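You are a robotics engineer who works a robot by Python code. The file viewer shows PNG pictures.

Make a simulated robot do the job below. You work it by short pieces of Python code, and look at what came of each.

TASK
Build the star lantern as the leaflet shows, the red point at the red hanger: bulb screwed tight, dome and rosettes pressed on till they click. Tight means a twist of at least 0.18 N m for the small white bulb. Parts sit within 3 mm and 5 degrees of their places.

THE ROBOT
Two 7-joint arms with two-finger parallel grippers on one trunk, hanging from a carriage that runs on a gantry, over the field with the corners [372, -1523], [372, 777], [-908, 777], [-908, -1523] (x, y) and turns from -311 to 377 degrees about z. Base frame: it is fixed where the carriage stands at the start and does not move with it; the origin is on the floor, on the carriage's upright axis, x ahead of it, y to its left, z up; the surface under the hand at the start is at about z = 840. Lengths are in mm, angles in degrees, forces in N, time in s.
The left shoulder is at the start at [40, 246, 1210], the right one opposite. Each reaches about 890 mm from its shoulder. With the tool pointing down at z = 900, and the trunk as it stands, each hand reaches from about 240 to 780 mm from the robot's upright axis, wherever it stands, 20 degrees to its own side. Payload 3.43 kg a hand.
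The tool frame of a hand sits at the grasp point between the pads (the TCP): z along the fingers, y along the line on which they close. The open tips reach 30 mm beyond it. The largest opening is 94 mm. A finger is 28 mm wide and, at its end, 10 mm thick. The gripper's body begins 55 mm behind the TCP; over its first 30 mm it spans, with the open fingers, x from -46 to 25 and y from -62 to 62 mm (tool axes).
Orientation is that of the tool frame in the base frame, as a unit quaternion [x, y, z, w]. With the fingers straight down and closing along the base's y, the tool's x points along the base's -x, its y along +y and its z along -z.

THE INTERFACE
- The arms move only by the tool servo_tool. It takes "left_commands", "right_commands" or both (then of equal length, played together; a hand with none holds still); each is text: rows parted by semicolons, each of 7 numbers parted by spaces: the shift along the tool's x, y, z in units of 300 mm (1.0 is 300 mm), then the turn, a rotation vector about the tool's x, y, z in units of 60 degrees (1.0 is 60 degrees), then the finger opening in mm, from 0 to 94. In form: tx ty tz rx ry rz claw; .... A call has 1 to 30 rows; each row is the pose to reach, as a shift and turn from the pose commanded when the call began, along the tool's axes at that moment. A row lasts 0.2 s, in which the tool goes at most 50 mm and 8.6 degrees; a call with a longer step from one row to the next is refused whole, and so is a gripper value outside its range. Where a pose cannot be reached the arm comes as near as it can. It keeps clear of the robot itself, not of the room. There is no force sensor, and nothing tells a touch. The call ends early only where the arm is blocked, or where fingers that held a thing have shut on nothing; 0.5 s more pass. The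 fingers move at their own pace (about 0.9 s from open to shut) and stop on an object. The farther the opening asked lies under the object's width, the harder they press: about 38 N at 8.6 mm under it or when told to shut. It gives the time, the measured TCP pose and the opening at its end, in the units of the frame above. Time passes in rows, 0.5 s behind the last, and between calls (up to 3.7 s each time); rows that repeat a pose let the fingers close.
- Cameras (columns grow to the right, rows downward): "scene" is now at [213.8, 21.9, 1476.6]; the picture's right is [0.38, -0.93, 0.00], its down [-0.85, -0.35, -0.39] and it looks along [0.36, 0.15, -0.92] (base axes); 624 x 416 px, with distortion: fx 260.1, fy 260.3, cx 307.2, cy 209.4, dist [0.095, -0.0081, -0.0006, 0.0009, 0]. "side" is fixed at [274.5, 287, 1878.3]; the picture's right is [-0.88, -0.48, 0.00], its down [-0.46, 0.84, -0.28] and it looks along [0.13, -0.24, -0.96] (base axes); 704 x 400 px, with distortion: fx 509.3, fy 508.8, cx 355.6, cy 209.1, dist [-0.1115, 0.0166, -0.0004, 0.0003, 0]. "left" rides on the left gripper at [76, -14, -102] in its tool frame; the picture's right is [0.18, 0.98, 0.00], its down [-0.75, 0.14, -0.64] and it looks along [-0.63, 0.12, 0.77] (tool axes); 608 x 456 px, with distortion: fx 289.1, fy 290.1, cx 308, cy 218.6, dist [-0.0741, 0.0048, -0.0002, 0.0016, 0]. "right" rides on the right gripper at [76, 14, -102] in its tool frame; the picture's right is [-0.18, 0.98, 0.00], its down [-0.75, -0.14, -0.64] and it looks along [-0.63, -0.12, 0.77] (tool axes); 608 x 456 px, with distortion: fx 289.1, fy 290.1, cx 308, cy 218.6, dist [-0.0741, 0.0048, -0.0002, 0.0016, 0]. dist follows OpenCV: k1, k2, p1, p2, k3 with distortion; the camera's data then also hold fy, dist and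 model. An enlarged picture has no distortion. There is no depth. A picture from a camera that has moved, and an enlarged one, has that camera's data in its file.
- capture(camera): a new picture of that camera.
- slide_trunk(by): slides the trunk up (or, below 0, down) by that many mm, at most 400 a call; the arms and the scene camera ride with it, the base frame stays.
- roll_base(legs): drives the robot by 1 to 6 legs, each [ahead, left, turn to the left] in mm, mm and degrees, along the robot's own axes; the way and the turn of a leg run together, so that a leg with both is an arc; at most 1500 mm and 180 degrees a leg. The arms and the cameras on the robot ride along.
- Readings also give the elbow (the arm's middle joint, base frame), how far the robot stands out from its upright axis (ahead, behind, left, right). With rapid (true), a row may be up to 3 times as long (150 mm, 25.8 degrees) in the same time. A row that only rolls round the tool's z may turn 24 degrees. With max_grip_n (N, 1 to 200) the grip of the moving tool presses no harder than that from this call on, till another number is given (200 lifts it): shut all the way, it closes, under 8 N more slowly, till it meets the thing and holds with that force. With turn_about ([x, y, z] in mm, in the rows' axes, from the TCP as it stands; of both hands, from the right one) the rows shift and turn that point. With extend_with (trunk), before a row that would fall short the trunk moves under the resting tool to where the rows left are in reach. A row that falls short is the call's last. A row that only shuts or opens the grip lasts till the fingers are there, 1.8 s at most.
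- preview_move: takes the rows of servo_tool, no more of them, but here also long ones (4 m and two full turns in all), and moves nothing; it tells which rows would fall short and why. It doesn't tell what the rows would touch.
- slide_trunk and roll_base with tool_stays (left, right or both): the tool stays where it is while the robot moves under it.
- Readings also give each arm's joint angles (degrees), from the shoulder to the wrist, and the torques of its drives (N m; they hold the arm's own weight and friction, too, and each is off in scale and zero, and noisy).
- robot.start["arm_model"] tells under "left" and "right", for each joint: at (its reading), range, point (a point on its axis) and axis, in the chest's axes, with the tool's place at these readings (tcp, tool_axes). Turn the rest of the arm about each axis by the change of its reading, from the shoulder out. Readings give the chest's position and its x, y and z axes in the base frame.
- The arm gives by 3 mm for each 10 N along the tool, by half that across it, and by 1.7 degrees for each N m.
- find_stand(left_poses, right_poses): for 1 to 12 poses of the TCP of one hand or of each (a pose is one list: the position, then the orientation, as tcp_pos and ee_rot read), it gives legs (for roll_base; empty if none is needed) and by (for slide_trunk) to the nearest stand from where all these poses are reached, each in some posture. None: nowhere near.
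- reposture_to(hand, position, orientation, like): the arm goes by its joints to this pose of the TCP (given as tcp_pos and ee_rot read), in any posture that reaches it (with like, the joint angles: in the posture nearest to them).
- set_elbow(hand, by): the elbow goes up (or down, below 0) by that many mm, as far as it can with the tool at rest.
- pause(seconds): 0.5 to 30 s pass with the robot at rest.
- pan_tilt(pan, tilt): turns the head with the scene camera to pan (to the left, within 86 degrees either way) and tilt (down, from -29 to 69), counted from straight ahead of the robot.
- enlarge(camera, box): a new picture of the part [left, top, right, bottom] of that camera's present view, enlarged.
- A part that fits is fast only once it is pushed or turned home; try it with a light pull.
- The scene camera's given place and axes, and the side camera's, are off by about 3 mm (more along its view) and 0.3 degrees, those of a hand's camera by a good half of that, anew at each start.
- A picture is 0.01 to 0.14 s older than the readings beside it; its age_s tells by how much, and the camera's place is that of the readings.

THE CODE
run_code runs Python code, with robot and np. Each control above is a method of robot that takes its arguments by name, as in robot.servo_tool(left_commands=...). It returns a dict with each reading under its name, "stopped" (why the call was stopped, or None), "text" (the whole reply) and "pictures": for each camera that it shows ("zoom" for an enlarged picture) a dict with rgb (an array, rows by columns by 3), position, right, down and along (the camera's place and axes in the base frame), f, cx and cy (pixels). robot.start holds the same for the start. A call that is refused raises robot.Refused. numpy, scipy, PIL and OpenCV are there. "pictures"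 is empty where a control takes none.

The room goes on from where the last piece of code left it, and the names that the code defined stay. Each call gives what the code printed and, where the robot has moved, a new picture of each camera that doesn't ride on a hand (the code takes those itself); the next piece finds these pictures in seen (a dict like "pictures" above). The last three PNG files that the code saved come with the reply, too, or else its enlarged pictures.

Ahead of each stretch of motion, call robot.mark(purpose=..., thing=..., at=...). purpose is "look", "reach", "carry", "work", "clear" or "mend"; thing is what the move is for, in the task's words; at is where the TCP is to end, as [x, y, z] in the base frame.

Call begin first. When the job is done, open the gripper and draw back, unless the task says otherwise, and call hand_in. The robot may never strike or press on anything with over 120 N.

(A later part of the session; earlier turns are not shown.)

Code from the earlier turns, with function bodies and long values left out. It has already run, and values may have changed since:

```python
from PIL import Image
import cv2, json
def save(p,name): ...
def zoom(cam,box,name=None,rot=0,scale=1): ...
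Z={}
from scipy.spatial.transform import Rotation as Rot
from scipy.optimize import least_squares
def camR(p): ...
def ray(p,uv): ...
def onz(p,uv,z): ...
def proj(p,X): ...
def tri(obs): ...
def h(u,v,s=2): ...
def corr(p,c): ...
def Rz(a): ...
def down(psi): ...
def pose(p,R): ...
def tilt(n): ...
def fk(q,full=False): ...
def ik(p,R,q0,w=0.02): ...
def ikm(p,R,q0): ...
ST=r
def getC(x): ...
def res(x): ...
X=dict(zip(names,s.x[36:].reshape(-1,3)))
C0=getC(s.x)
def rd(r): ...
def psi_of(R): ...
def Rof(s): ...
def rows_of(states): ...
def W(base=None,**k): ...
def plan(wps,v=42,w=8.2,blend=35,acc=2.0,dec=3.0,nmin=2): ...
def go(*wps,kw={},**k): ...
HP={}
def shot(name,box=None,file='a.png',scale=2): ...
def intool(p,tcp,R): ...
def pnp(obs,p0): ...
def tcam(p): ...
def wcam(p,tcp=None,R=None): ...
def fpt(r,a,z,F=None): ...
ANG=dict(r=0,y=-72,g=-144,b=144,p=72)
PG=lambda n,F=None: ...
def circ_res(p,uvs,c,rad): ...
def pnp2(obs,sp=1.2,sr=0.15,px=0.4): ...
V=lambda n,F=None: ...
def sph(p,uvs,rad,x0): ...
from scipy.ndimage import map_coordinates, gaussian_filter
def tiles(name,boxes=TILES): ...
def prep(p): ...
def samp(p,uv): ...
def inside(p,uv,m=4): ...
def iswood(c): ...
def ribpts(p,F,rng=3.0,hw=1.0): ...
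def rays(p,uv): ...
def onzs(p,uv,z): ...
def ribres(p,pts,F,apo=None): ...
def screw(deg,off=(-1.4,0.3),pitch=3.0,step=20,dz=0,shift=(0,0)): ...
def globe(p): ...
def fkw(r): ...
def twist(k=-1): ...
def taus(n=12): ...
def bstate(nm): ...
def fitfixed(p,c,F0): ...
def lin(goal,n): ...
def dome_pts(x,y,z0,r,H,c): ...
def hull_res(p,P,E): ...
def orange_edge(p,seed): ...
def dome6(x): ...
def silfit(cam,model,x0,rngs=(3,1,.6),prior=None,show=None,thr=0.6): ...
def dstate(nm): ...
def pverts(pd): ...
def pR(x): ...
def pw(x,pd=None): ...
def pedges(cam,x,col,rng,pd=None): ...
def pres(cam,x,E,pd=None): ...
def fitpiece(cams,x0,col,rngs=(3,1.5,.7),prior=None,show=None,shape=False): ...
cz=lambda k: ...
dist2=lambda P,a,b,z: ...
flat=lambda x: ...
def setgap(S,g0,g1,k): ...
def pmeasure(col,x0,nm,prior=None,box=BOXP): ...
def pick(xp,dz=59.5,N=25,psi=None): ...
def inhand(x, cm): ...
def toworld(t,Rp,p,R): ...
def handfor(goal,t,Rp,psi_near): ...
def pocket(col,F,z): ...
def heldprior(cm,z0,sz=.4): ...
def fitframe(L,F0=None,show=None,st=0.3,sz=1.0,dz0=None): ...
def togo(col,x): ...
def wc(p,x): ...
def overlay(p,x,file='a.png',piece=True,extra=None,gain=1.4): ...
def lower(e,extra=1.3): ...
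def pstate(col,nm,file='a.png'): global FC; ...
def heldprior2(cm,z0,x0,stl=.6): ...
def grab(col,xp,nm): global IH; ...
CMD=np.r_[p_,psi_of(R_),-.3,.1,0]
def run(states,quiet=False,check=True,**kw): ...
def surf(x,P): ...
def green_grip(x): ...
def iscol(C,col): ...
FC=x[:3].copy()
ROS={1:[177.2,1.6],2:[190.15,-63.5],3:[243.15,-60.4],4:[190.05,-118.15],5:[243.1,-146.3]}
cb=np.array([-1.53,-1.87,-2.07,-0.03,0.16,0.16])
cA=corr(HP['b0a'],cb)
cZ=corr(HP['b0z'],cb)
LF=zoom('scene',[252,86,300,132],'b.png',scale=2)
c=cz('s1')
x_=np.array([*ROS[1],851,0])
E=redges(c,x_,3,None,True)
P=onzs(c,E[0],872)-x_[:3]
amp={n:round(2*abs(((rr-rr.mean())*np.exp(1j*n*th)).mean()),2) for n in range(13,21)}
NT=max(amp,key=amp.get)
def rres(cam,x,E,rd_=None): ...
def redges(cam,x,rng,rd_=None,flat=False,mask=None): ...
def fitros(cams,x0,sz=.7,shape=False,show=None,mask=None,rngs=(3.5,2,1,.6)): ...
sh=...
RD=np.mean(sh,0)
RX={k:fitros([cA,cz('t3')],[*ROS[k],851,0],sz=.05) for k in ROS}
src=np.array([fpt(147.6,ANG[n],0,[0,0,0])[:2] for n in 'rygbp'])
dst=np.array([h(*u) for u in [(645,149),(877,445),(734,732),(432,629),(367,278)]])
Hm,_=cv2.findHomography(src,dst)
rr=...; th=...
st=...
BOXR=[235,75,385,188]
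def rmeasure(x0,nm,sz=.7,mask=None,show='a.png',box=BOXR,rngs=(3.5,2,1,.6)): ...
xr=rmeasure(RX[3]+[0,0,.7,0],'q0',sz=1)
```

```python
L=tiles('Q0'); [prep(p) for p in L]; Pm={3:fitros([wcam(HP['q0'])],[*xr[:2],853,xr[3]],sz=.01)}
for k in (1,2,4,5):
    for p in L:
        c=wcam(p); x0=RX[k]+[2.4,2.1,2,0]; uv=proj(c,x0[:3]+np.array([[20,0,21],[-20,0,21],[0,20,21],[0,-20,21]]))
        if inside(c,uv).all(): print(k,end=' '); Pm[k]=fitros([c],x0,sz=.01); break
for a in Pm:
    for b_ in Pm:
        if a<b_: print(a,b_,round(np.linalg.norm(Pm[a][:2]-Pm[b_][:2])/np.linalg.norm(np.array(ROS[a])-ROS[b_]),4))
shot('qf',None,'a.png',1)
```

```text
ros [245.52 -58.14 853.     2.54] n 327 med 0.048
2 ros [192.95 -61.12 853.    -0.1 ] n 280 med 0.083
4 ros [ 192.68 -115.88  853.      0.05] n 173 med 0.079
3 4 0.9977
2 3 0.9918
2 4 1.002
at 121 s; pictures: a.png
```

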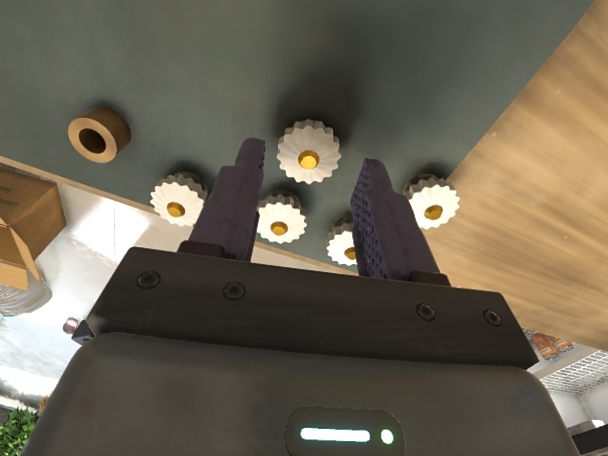

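```python
RD=fitros([wcam(HP['q0'])],[*xr[:2],852.65,xr[3]],sz=.01,shape=False) is None or RD*[1.004,1,1,1.02,1]-[0,0,0,0,.35]
xr=fitros([wcam(HP['q0'])],[*xr[:2],852.6,xr[3]],sz=1)
BOXH=[235,105,385,218]
def rgrab(xr,nm):
    global RH,RPH
    g=W(p=[xr[0],xr[1],xr[2]+37]); r=run(plan([W(g,dz=14),g],v=10,blend=6,acc=1,dec=2)+[W(g,gap=0)],max_grip_n=32); assert 31<r['left_finger_gap']<37
    x2=rmeasure(xr,nm,sz=.7,mask=CMD[3],show='b.png',box=BOXH,rngs=(2,1.5,1,.6)); RH=Rof(CMD).T@(x2[:3]-CMD[:3]); RPH=x2[3]-CMD[3]; print('in hand',RH,RPH%22.5)
    assert np.abs(x2-xr)[:3].max()<2
def rgoal(n,psi0,z=882):
    ps=psi0+((FC[2]-RPH-psi0+11.25)%22.5-11.25); g=W(psi=ps,tx=0,ty=0); g[:3]=fpt(147.6,ANG[n],z,FC)-Rof(g)@RH; return g
rgrab(xr,'q1')
FC=np.array([316,269.7,-2.9]); g=rgoal('r',-173,884); print(g)
robot.mark(purpose='carry',thing='rosette',at=[float(g[0]),float(g[1]),897])
go(W(z=950),W(g,dx=-4,dy=-14,z=948),g,v=40,blend=20,dec=3.5)
L=tiles('Q2'); x,_=fitframe(L,F0=FC)
p=shot('q2',[190,80,430,260],None); overlay(p,x,'a.png',piece=False)
Z['tt']=zoom('scene',[190,98,240,142],'c.png',scale=2)
```

```text
ros [245.36 -58.22 852.65   2.55] n 327 med 0.085
ros [245.39 -58.2  852.73   2.55] n 330 med 0.042
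t 123.4 cmd [ 245.39  -58.2   889.73 -166.2 ] err [-0.39 -1.   -2.33] [0.33 0.16 0.34] gap 32.3 q [104.4, 31.7, -118.2, 122.1, -66.5, -0.2, 11.2] tau [17.32, 0.48, 6.85, -2.64, -0.13, -0.27, -0.02] chest z 1210.5
ros [244.38 -58.26 853.6    2.67] n 213 med 0.079
in hand [-0.99 -0.18 36.13] 11.371479814055505
[ 464.42  262.2   920.13 -171.77    0.      0.      0.  ]
t 126.8 cmd [ 464.42  262.2   920.13 -171.77] err [ 0.08 -0.5  -1.03] [ 0.11  0.01 -0.08] gap 32.3 q [104.5, 38.7, -132.2, 56.0, -67.9, 27.4, -63.7] tau [23.14, -1.17, 5.46, -6.75, -0.02, -0.3, -0.02] chest z 1210.8
frame [315.6  269.84  -2.63] hand z 918.75 (-1.38) tilt [-0.  0.] n 25 med 0.044 inl/rib [7, 0, 0, 0, 14]
at 127 s; pictures: scene, side, b.png, a.png, c.png
```

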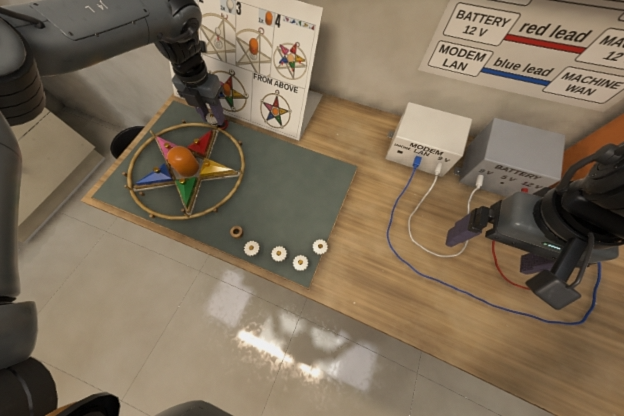

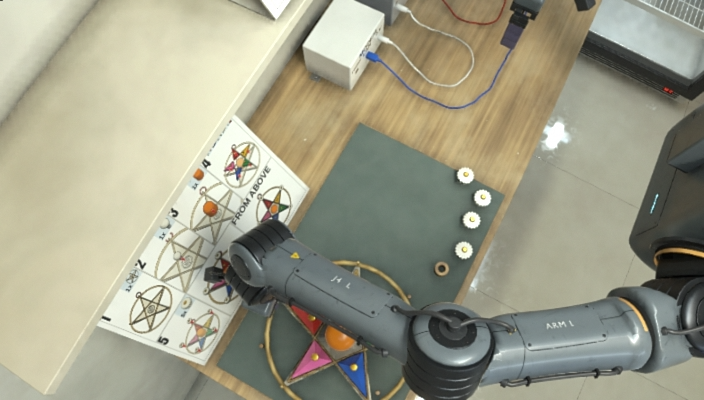

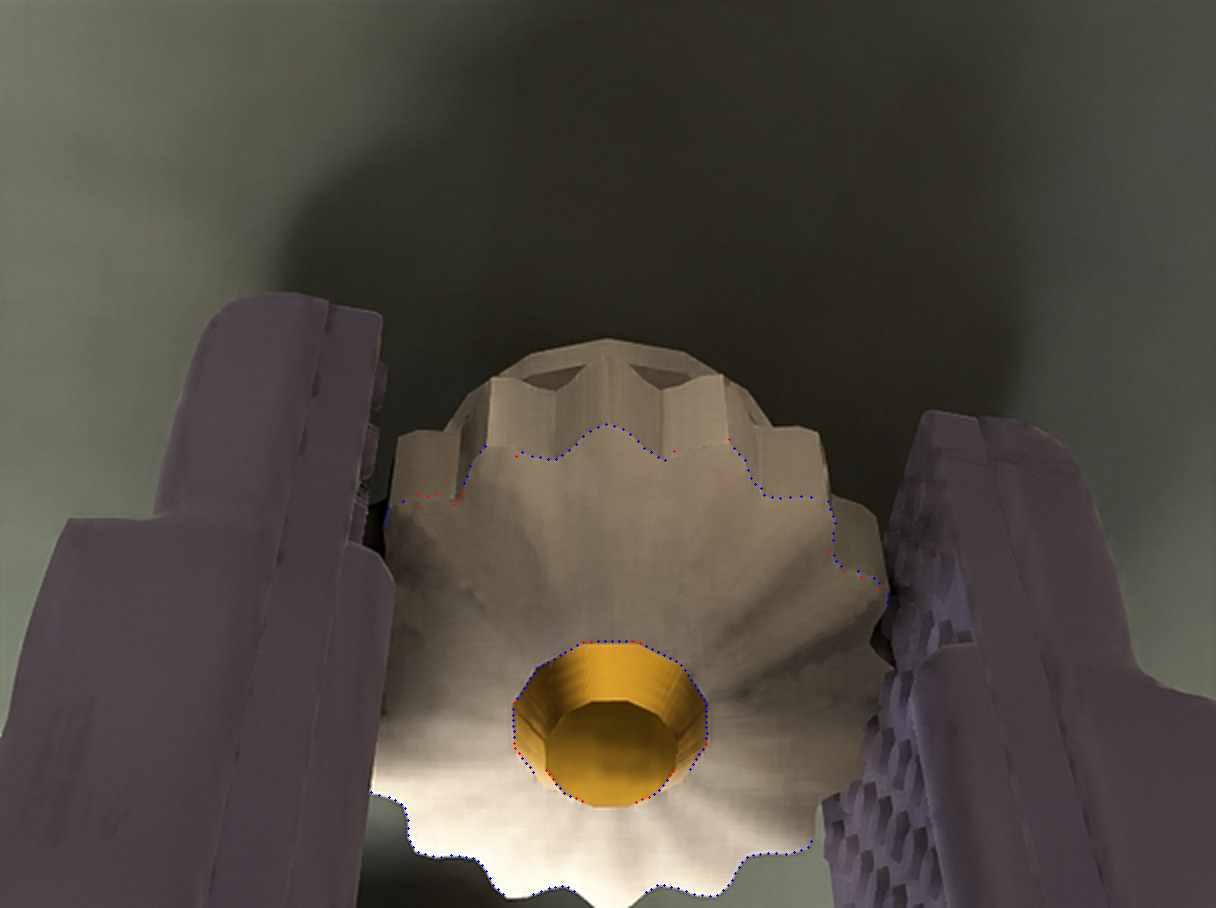

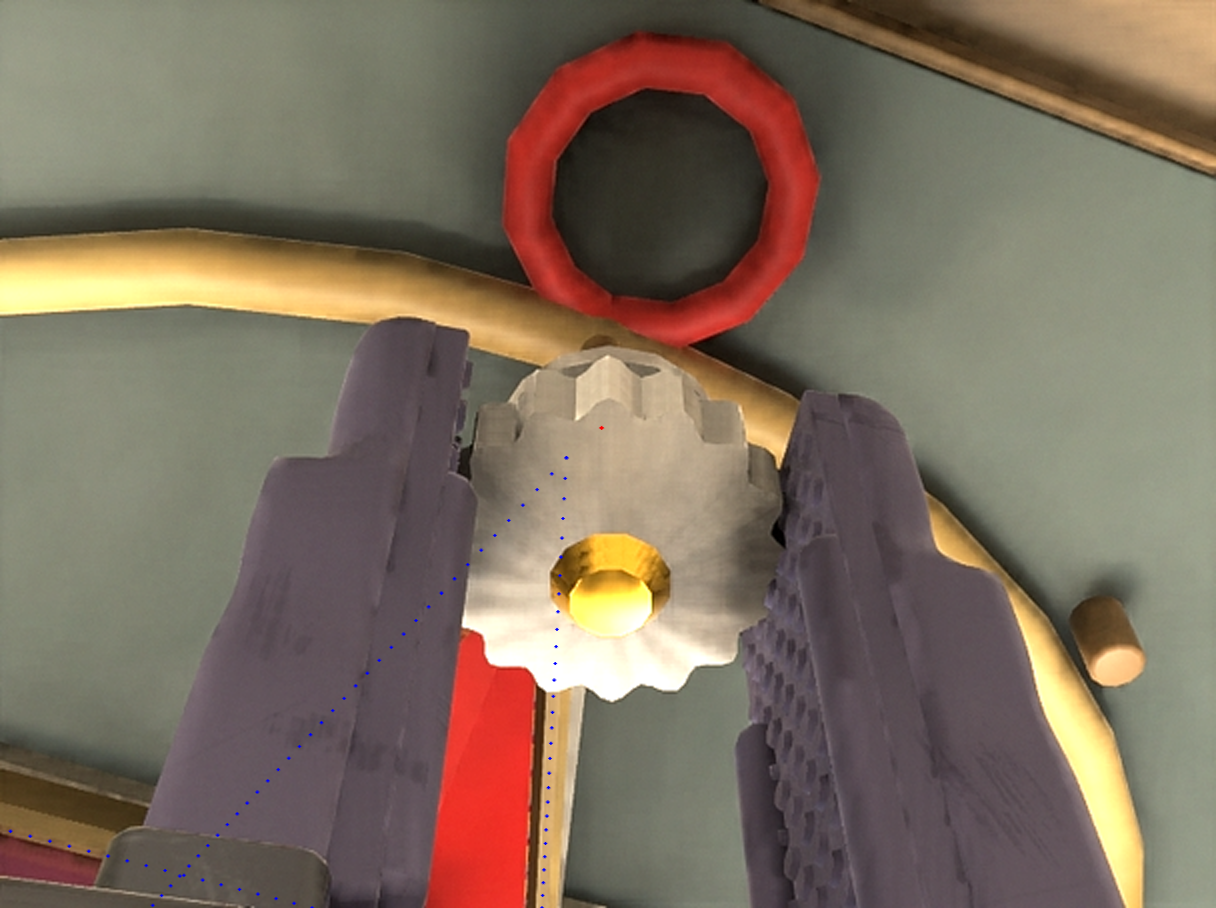

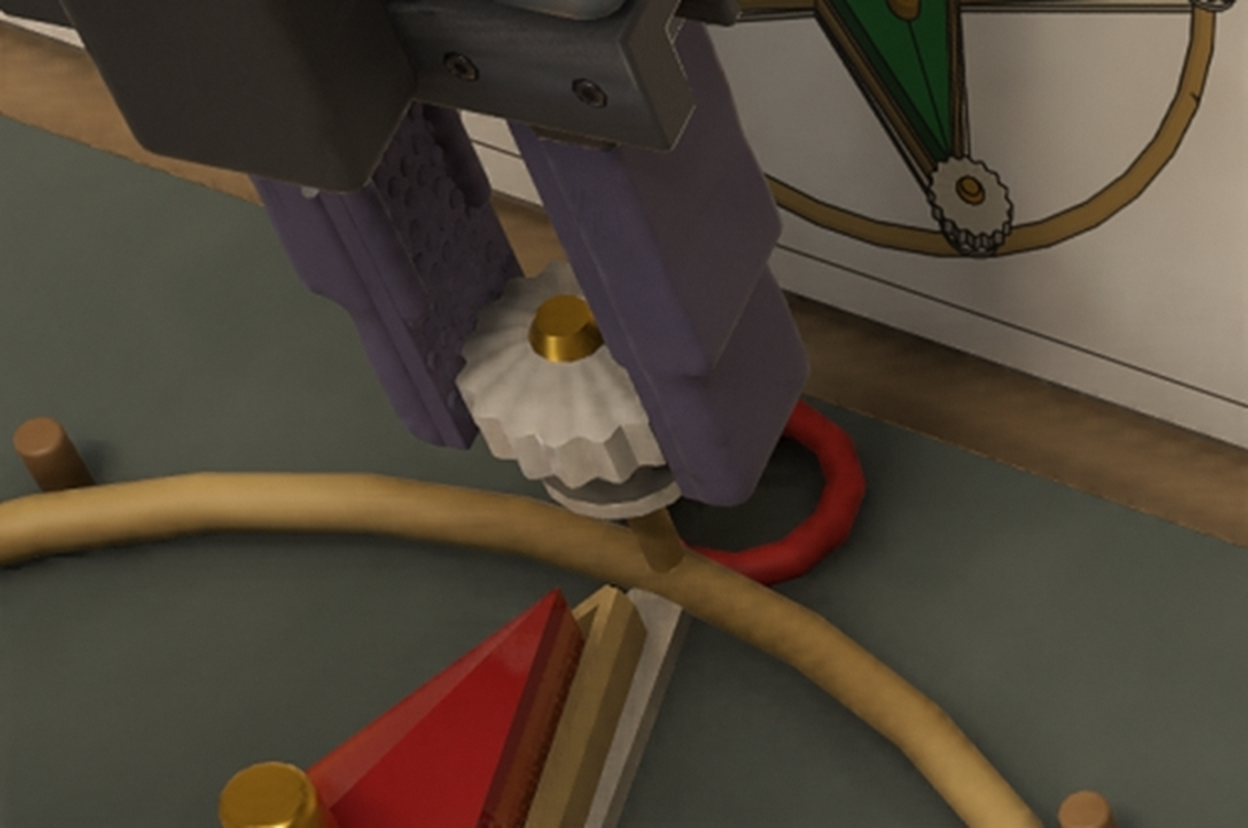

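```python
def axis2(obs):
    A=[];b=[]
    for c,uv in obs:
        o,d_=ray(c,h(*uv)); n=np.array([-d_[1],d_[0]]); n/=np.linalg.norm(n); A.append(n); b.append(n@o[:2])
    return np.linalg.lstsq(np.array(A),np.array(b),rcond=None)[0]
pz=shot('q2z',[262,105,362,180],'a.png')
c=wc(HP['q2'],x); T=cz('tt')
ra=axis2([(c,(610,603)),(T,(565,315))]); pa_=axis2([(c,(602,343)),(T,(647,516)),(T,(667,558))]); print(ra,pa_,pa_-ra)
print('by model',CMD[:3]+Rof(CMD)@RH,PG('r',x[:3]), tri([(c,h(610,603)),(T,h(565,315))]))
print('peg foot edge',onz(c,h(602,335),858.3)-[2.75,0,0])
Z['tt2']=zoom('scene',[205,110,227,129],'b.png',scale=2)
```

```text
[463.3  262.26] [461.52 262.4 ] [-1.78  0.14]
by model [463.41 262.23 884.  ] [463.04 263.06 876.5 ] (array([462.69, 261.85, 909.45]), [0.2, 0.2])
peg foot edge [462.83 263.81 858.3 ]
at 127 s; pictures: a.png, b.png
```

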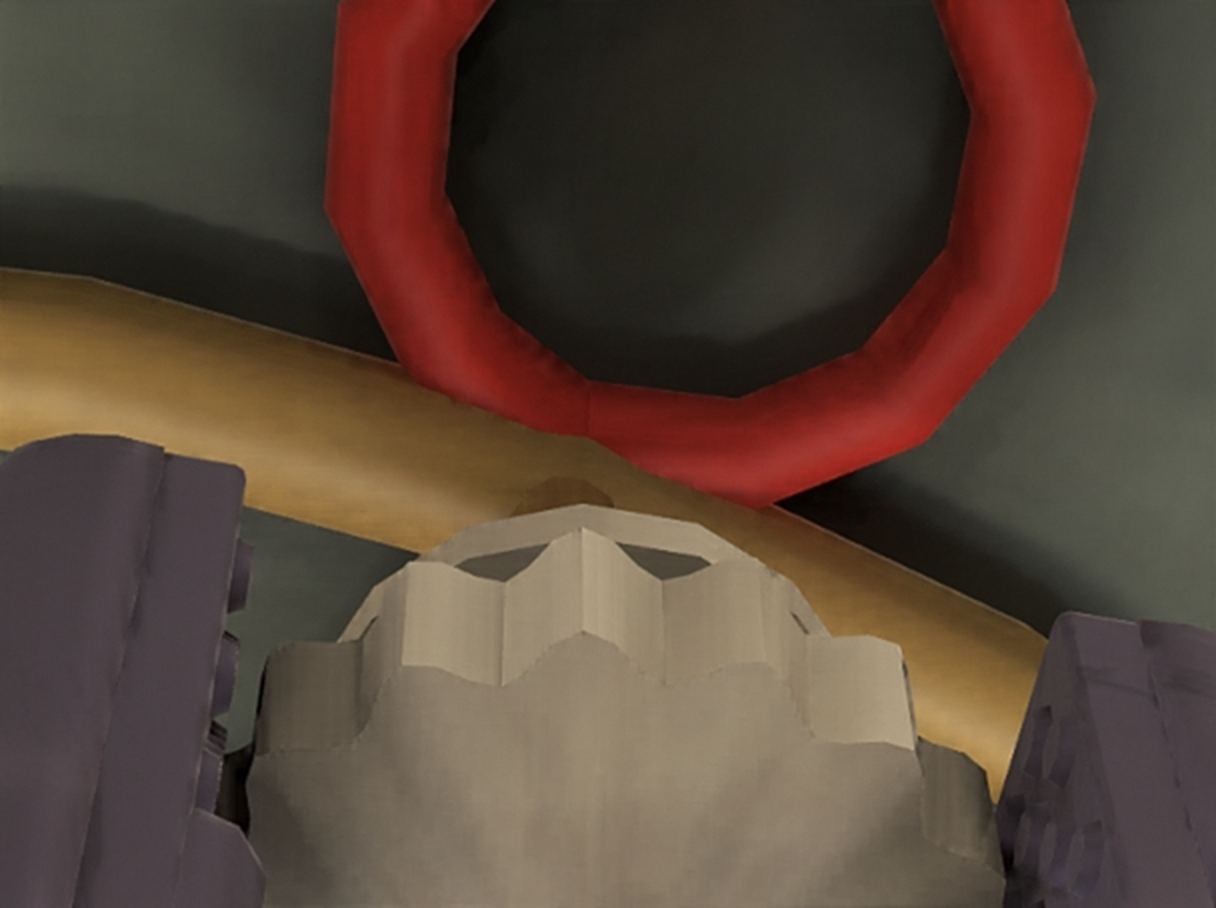

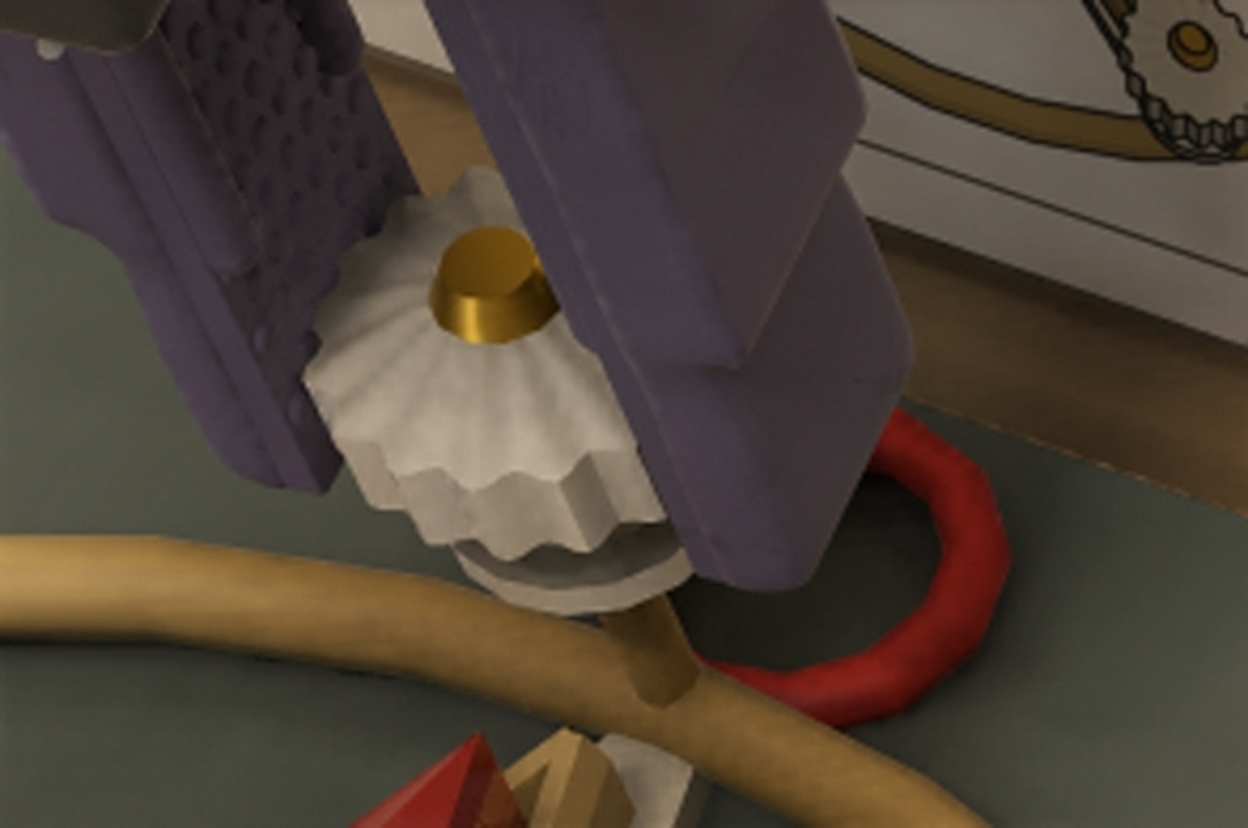

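```python
T=cz('tt2'); c=wc(pz,x)
def lat(cam,uv,ref):
    o,d_=ray(cam,h(*uv)); n=np.array([-d_[1],d_[0]]); n/=np.linalg.norm(n); return float(n@(o[:2]-ref[:2]))
ref=CMD[:3]+Rof(CMD)@RH
print('scene lat: cap',lat(T,(489,262),ref),'peg edges',[round(lat(T,u,ref),2) for u in [(601,620),(637,692),(667,598),(699,668)]],'foot left',lat(T,(455,550),ref),'rim left',lat(T,(304,378),ref),lat(T,(368,505),ref))
fs=[(470,580),(505,603),(550,613),(600,613),(640,605),(675,587),(692,572)]; fh=[(480,523),(583,503),(699,523),(790,580),(830,635),(338,641)]
s=least_squares(lambda q:circ_res(T,fs,np.r_[q[:2],882.6],q[2]),[463,262,13]); print('foot scene',s.x,s.fun)
s2=least_squares(lambda q:circ_res(c,fh,np.r_[q[:2],882.6],q[2]),[463,262,13]); print('foot hand',s2.x,s2.fun)
print('hand lat: peg',lat(c,(563,490),ref),lat(c,(614,507),ref),'foot vertex',lat(c,(583,503),ref),'rim tooth',lat(c,(583,528),ref),lat(c,(583,631),ref))
Z['tF']=zoom('scene',[118,115,245,225]); Fs=fitfixed(Z['tF'],C0['t'],[315,269.5,-2.7]); print(Fs,PG('r',Fs[0]))
print('cap scene',onz(T,h(489,262),909.8))
print('S1 by hand',onz(wc(HP['q2'],x),h(1116,667),861.5),'S1 scene',X['S1'])
```

```text
scene lat: cap 0.3727215065595704 peg edges [4.6, 4.43, -1.43, -1.42] foot left 13.34591401986202 rim left 18.336012929763324 18.279810262467002
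foot scene [461.41 261.18  12.93] [ 0.03  0.04 -0.15 -0.05  0.19  0.09 -0.15]
foot hand [463.82 262.28  12.48] [-0.04 -0.01  0.03  0.06 -0.06  0.02]
hand lat: peg -0.9625326759428743 1.6581944483060411 foot vertex 0.06750383346763732 rim tooth 0.05447207742483917 0.00399100698819899
(array([314.9, 270.8,  -2.5]), 121, np.float64(0.28)) [462.36 264.36 876.5 ]
cap scene [462.4  261.63 909.8 ]
S1 by hand [442.8  178.13 861.5 ] S1 scene [442.52 177.81 860.3 ]
at 127 s; pictures: 450_zoom.png
```

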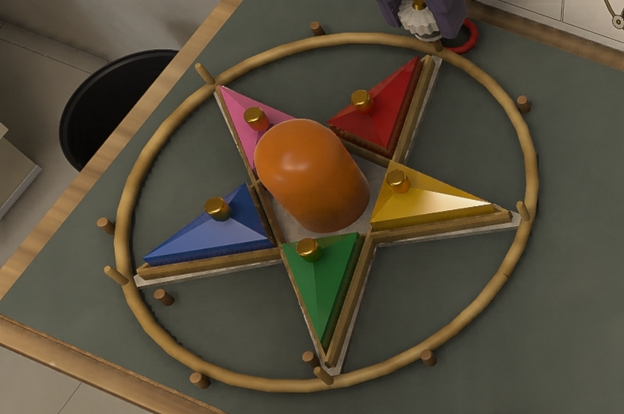

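```python
def rstart(dxy,dz):
    b=W(dx=dxy[0],dy=dxy[1]); z0=CMD[2]; z1=870+RH[2]-dz
    r=run([W(b,z=z0+(z1-z0)*f) for f in (.12,.3,.52,.76,1)]); err=r['left_tcp_pos'][2]-CMD[2]-dz; print('held up by',round(err,1)); return err
err=rstart((-.35,.95),x[3]); DZ=x[3]
assert err<3
robot.mark(purpose='work',thing='rosette',at=[float(CMD[0]),float(CMD[1]),896])
run(lin(W(z=859.5+RH[2]-DZ-5.5),6))
p=shot('q3',[190,80,430,260],'a.png'); Z['tt3']=zoom('scene',[200,108,232,135],'c.png',scale=2)
xx=rmeasure(np.r_[CMD[:3]+Rof(CMD)@RH,0],'q3h',mask=CMD[3],show=None,box=BOXH,rngs=(2,1.5,1,.6)); print(Rof(CMD).T@(xx[:3]-CMD[:3]))
```

```text
t 128.1 cmd [ 464.07  263.15  907.51 -171.77] err [ 0.03 -0.25 -0.11] [0.   0.   0.03] gap 32.3 q [101.1, 39.4, -127.7, 54.1, -69.4, 24.5, -65.8] tau [23.32, -1.51, 5.51, -6.18, -0.03, -0.31, 0.05] chest z 1211.0
held up by 1.3
t 129.4 cmd [ 464.07  263.15  891.51 -171.77] err [ 0.23 -0.05 11.39] [-0.13  0.22  0.15] gap 32.3 q [100.3, 39.1, -127.5, 53.4, -69.2, 24.8, -65.9] tau [9.49, 0.09, 1.64, -5.67, 2.15, -1.74, -0.11] chest z 1211.2
ros [463.17 263.19 855.53  -2.85] n 200 med 0.05
[-0.89 -0.18 35.98]
at 129 s; pictures: scene, side, a.png, c.png
```

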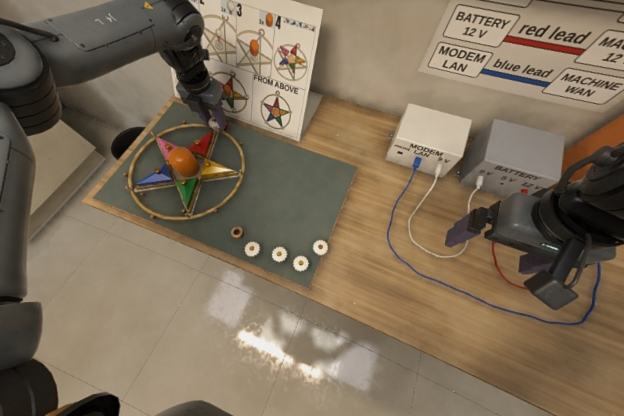

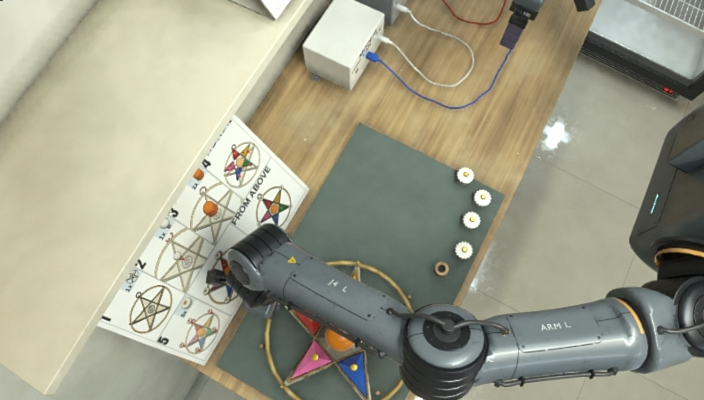

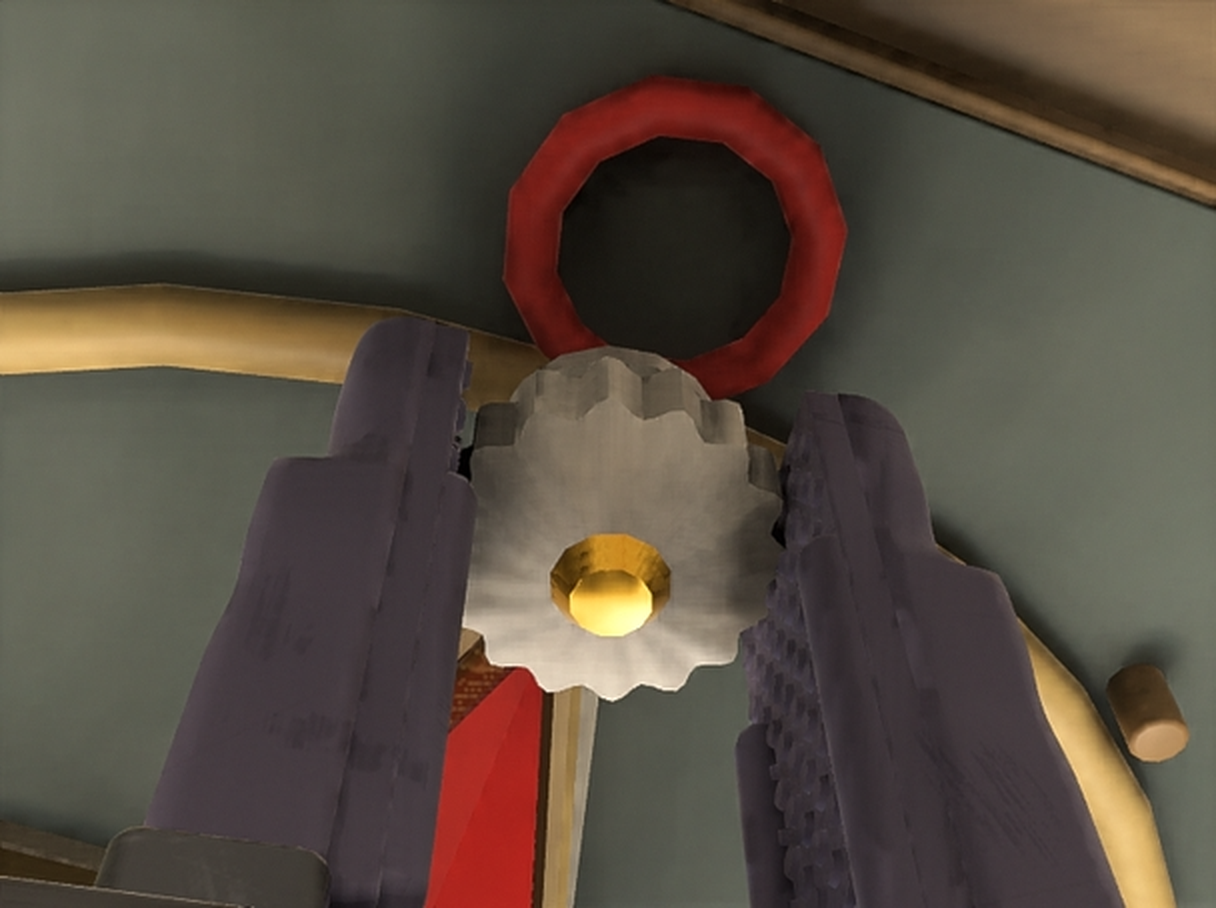

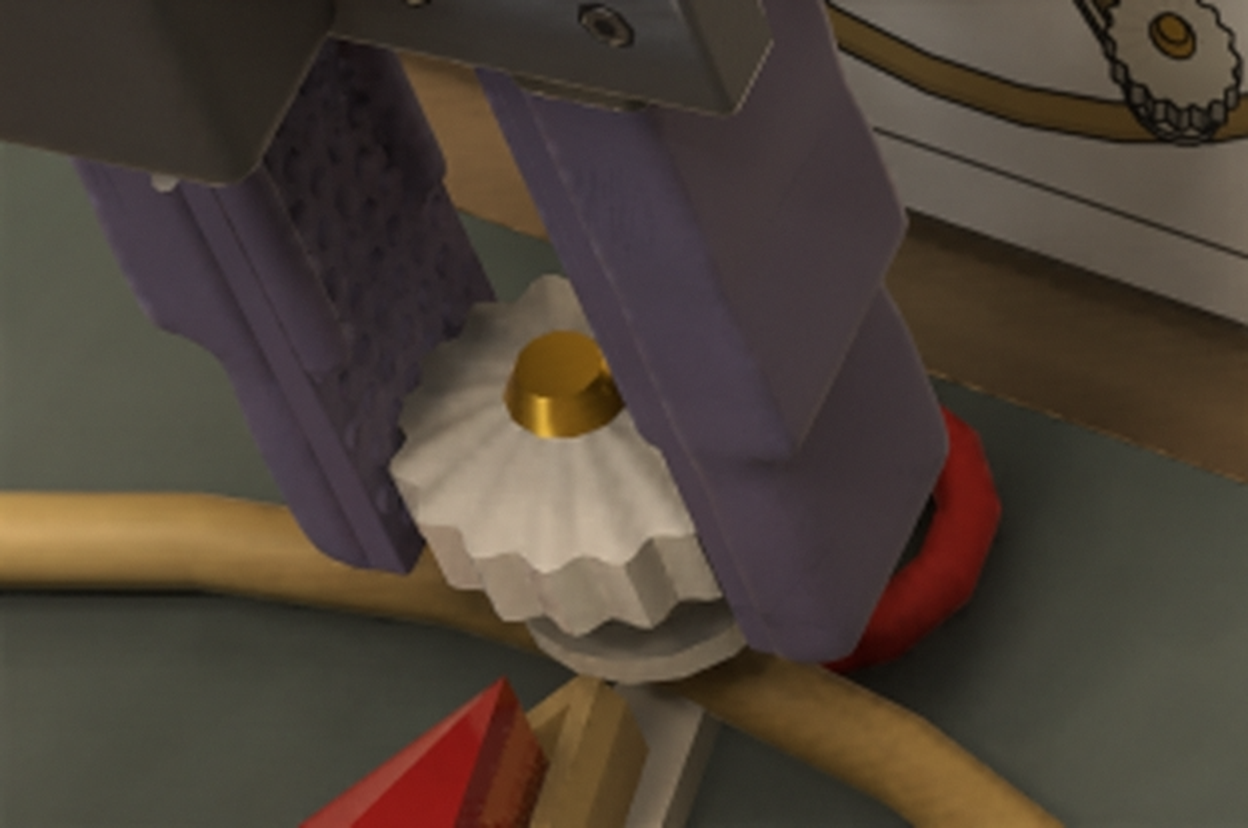

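```python
F0_=[0,0,0]; pv=lambda n,i:pw(pocket(n,F0_,854.4))[i]
kn=dict(r=(571,531),y=(657,587),g=(590,654),b=(465,642),p=(450,566)); cp=dict(r=(604,444),y=(798,575),g=(645,727),b=(358,702),p=(318,525))
base=[(fpt(64,ANG[n],895.4,F0_),u) for n,u in kn.items()]+[(pv('p',3),(356,552)),(pv('y',3),(760,594)),(pv('r',3),(599,484)),(pv('g',5),(538,665)),(pv('g',4),(618,641)),(pv('b',5),(461,626)),(pv('b',4),(520,662)),(pv('y',4),(621,577))]
for z in (884,887,890,893,896,899):
    pts=base+[(fpt(147.6,ANG[n],z,F0_),u) for n,u in cp.items()]; P=(np.array([a for a,_ in pts])-[0,0,880])/100; U=(np.array([u for _,u in pts])-[550,600])/200
    A=np.vstack([np.c_[P,np.ones(len(P)),np.zeros((len(P),4)),-U[:,:1]*P],np.c_[np.zeros((len(P),4)),P,np.ones(len(P)),-U[:,1:]*P]]); b_=np.r_[U[:,0],U[:,1]]
    m=np.linalg.lstsq(A,b_,rcond=None)[0]; print('foot',round(z-27.2,1),round(200*np.sqrt(np.mean((A@m-b_)**2)),2))
zs=ST['left_tcp_pos'][2]
run([W(z=z) for z in (zs-4,zs+2,zs+5)])
p2=shot('q4',[190,80,430,260],None); Z['tt4']=zoom('scene',[200,108,232,135],'c.png',scale=2)
Image.fromarray(np.hstack([p['rgb'],p2['rgb']])).save('a.png')
```

```text
foot 856.8 2.37
foot 859.8 1.7
foot 862.8 1.12
foot 865.8 0.75
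foot 868.8 0.79
foot 871.8 1.1
t 130.3 cmd [ 464.07  263.15  907.9  -171.77] err [-0.37 -0.95 -1.5 ] [ 0.03 -0.46 -0.08] gap 32.3 q [101.0, 39.8, -127.2, 54.5, -69.3, 24.0, -65.7] tau [24.08, -0.91, 5.99, -5.79, -0.09, -0.27, -0.03] chest z 1211.5
at 130 s; pictures: scene, side, c.png, a.png
```

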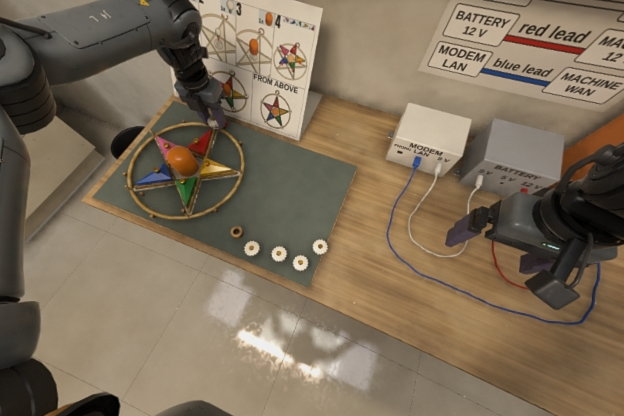

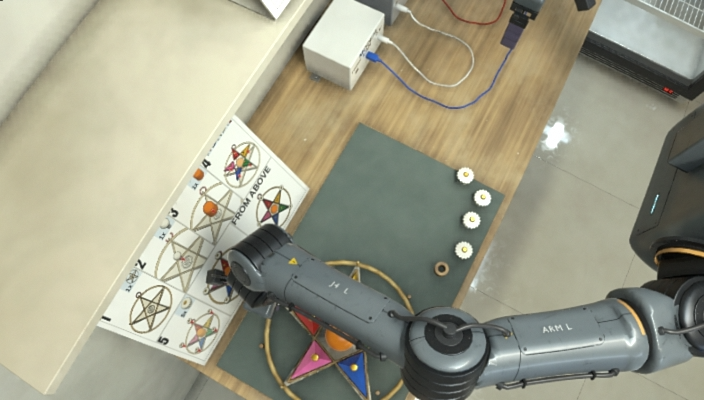

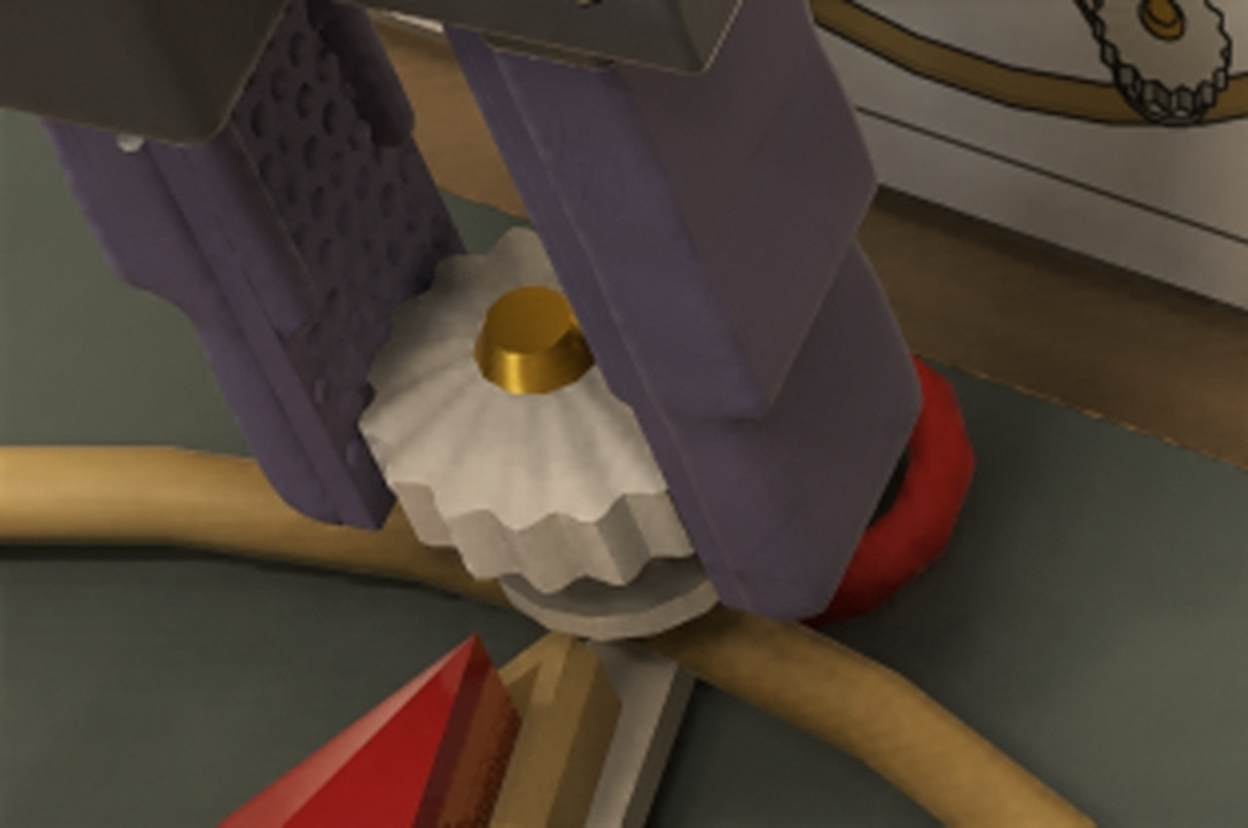

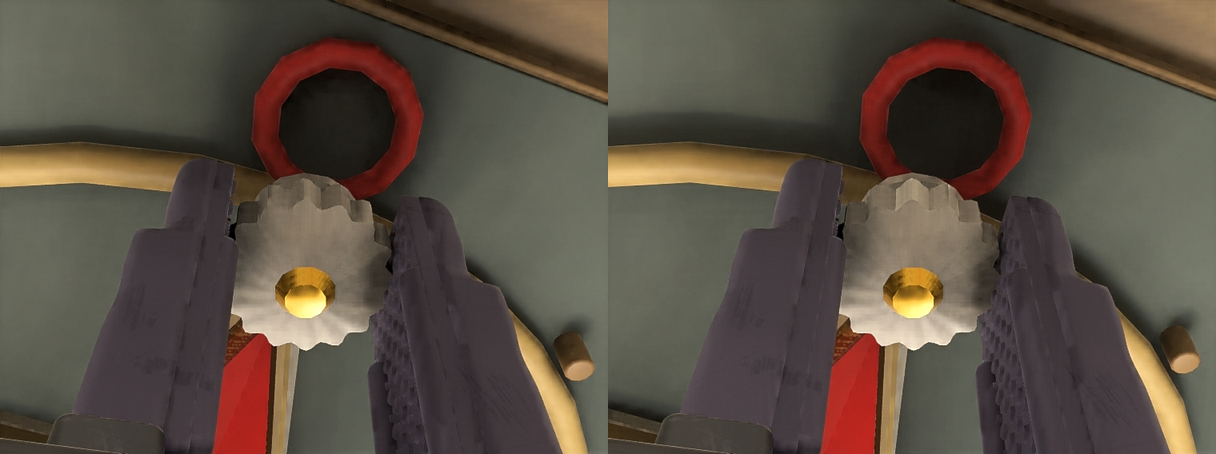

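```python
def rrelease(zs):
    robot.mark(purpose='clear',thing='rosette',at=[float(CMD[0]),float(CMD[1]),950])
    run([W(z=zs+2.5),W(z=zs+.6),W(z=zs+.6,gap=49)],quiet=True)
rrelease(zs)
robot.mark(purpose='reach',thing='rosette',at=[177.3,1.6,888])
go(W(z=955),W(p=[193,18,945],psi=-155),W(p=[178.8,3,916],psi=-154),v=42,blend=18,dec=3.5)
xr=rmeasure(RX[1]+[1.5,1.4,1.2,0],'q5',sz=1)
```

```text
t 134.8 cmd [ 178.8    3.   916.  -154. ] err [-0.6  1.1 -1.7] [0.2  0.16 0.35] gap 48.5 q [108.5, 46.7, -117.9, 139.1, -71.5, -2.1, 25.0] tau [14.51, -0.59, 6.19, -2.72, -0.22, -0.16, -0.12] chest z 1208.3
ros [178.59   2.36 853.11  -8.22] n 300 med 0.05
at 135 s; pictures: scene, side, a.png
```

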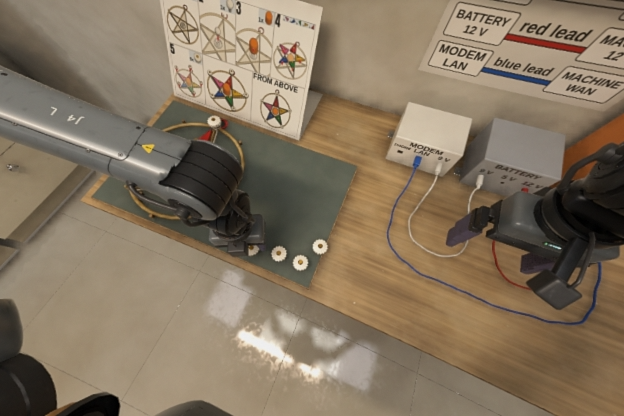

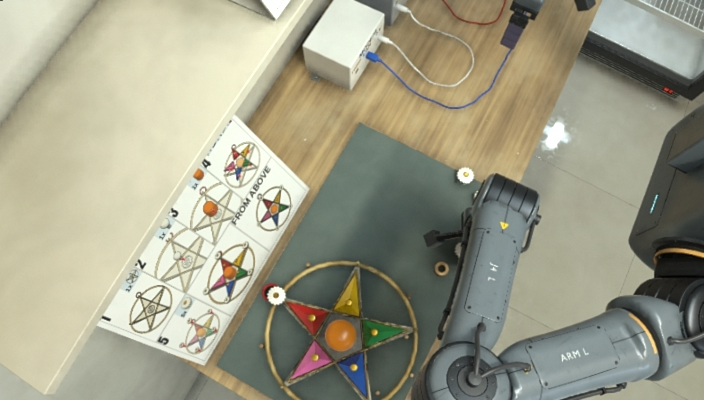

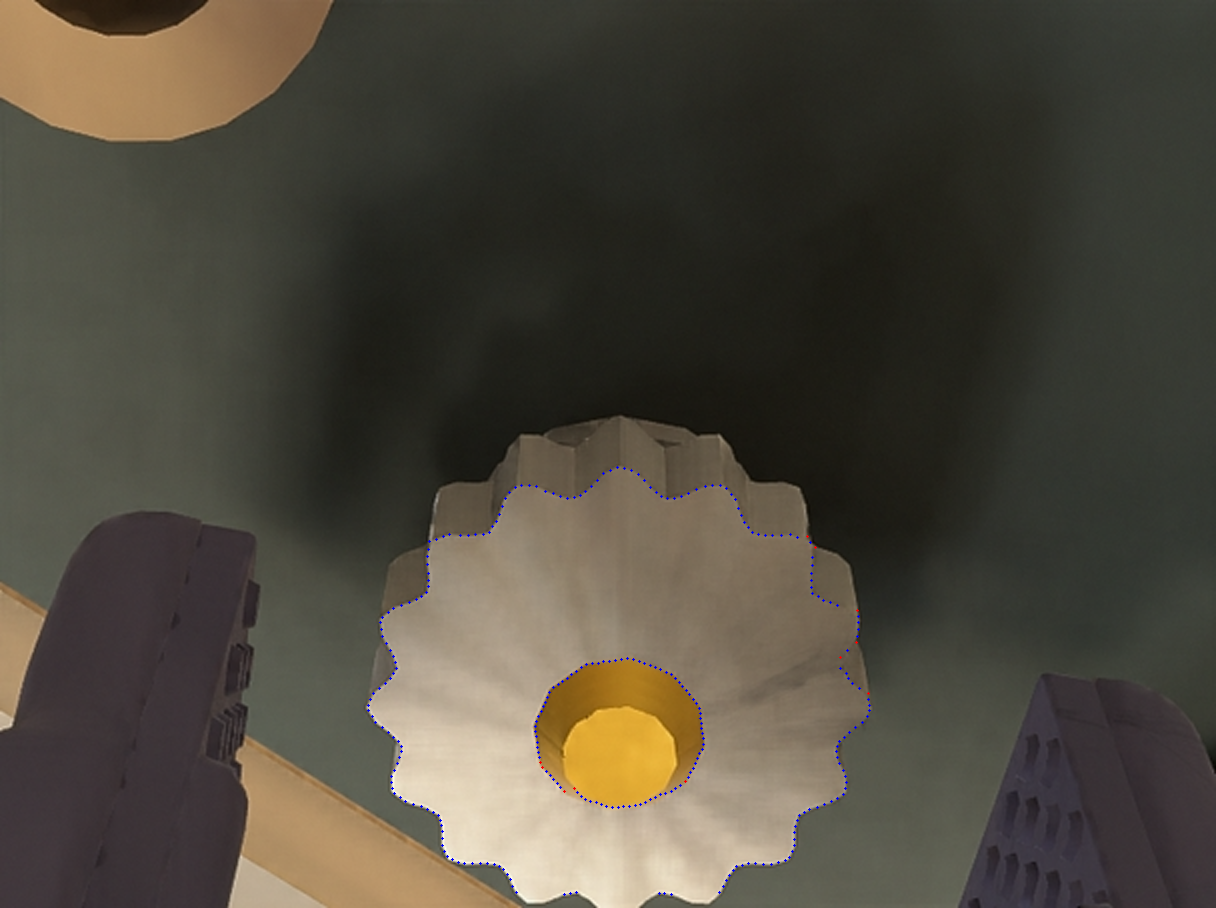

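```python
rgrab(xr,'q6')
FC=np.array([315.6,269.9,-2.8]); g=rgoal('g',-149,888); print(g)
robot.mark(purpose='carry',thing='rosette',at=[float(g[0]),float(g[1]),903])
go(W(z=940),W(g,dx=-1,dy=-12,z=942),g,v=38,blend=16,dec=3.5)
def pegring(n,F,z=858.5):
    a=np.radians(np.arange(0,360,20)); return fpt(147.6,ANG[n],z,F)+3*np.c_[np.cos(a),np.sin(a),0*a]
def rhover(n,nm):
    L=tiles(nm); x,_=fitframe(L,F0=FC)
    p=shot(nm+'z',[220,70,400,205],None); overlay(p,x,'a.png',piece=False,extra=pegring(n,x[:3]),gain=1.2)
    Rw=Rot.from_rotvec(np.radians([x[4],x[5],0])).as_matrix()@Rof(CMD); e=PG(n,x[:3])-(CMD[:3]+Rw@RH); print('to go',e[:2])
    u=proj(corr(seen['scene'],C0['t']),PG(n,x[:3])+[0,0,12])[0]; Z['tt']=zoom('scene',[int(u[0])-16,int(u[1])-13,int(u[0])+16,int(u[1])+13],'c.png',scale=2)
    return e,x
e,x=rhover('g','Q7')
```

```text
t 137.1 cmd [ 178.59    2.36  890.11 -154.  ] err [-0.19  0.14 -1.81] [0.42 0.21 0.35] gap 32.4 q [104.4, 45.6, -119.5, 137.1, -69.9, -6.5, 23.7] tau [14.78, -0.46, 6.17, -1.45, -0.09, -0.22, -0.1] chest z 1208.3
ros [178.64   2.64 853.46  -8.39] n 226 med 0.102
in hand [ 0.17 -0.23 36.65] 10.60663349944042
[ 192.07  188.8   924.65 -148.41    0.      0.      0.  ]
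t 139.6 cmd [ 192.07  188.8   924.65 -148.41] err [-0.67  0.2  -0.95] [ 0.14 -0.08 -0.02] gap 32.4 q [119.5, 81.7, -125.9, 130.0, -82.2, -1.2, -11.8] tau [9.82, -5.8, 7.12, -1.66, 0.03, -0.31, 0.02] chest z 1210.4
frame [310.29 268.78  -1.08] hand z 923.32 (-1.32) tilt [ 0.18 -0.17] n 26 med 0.087 inl/rib [0, 0, 5, 0, 10]
to go [-2.93 -4.92]
at 140 s; pictures: scene, side, b.png, a.png, c.png
```

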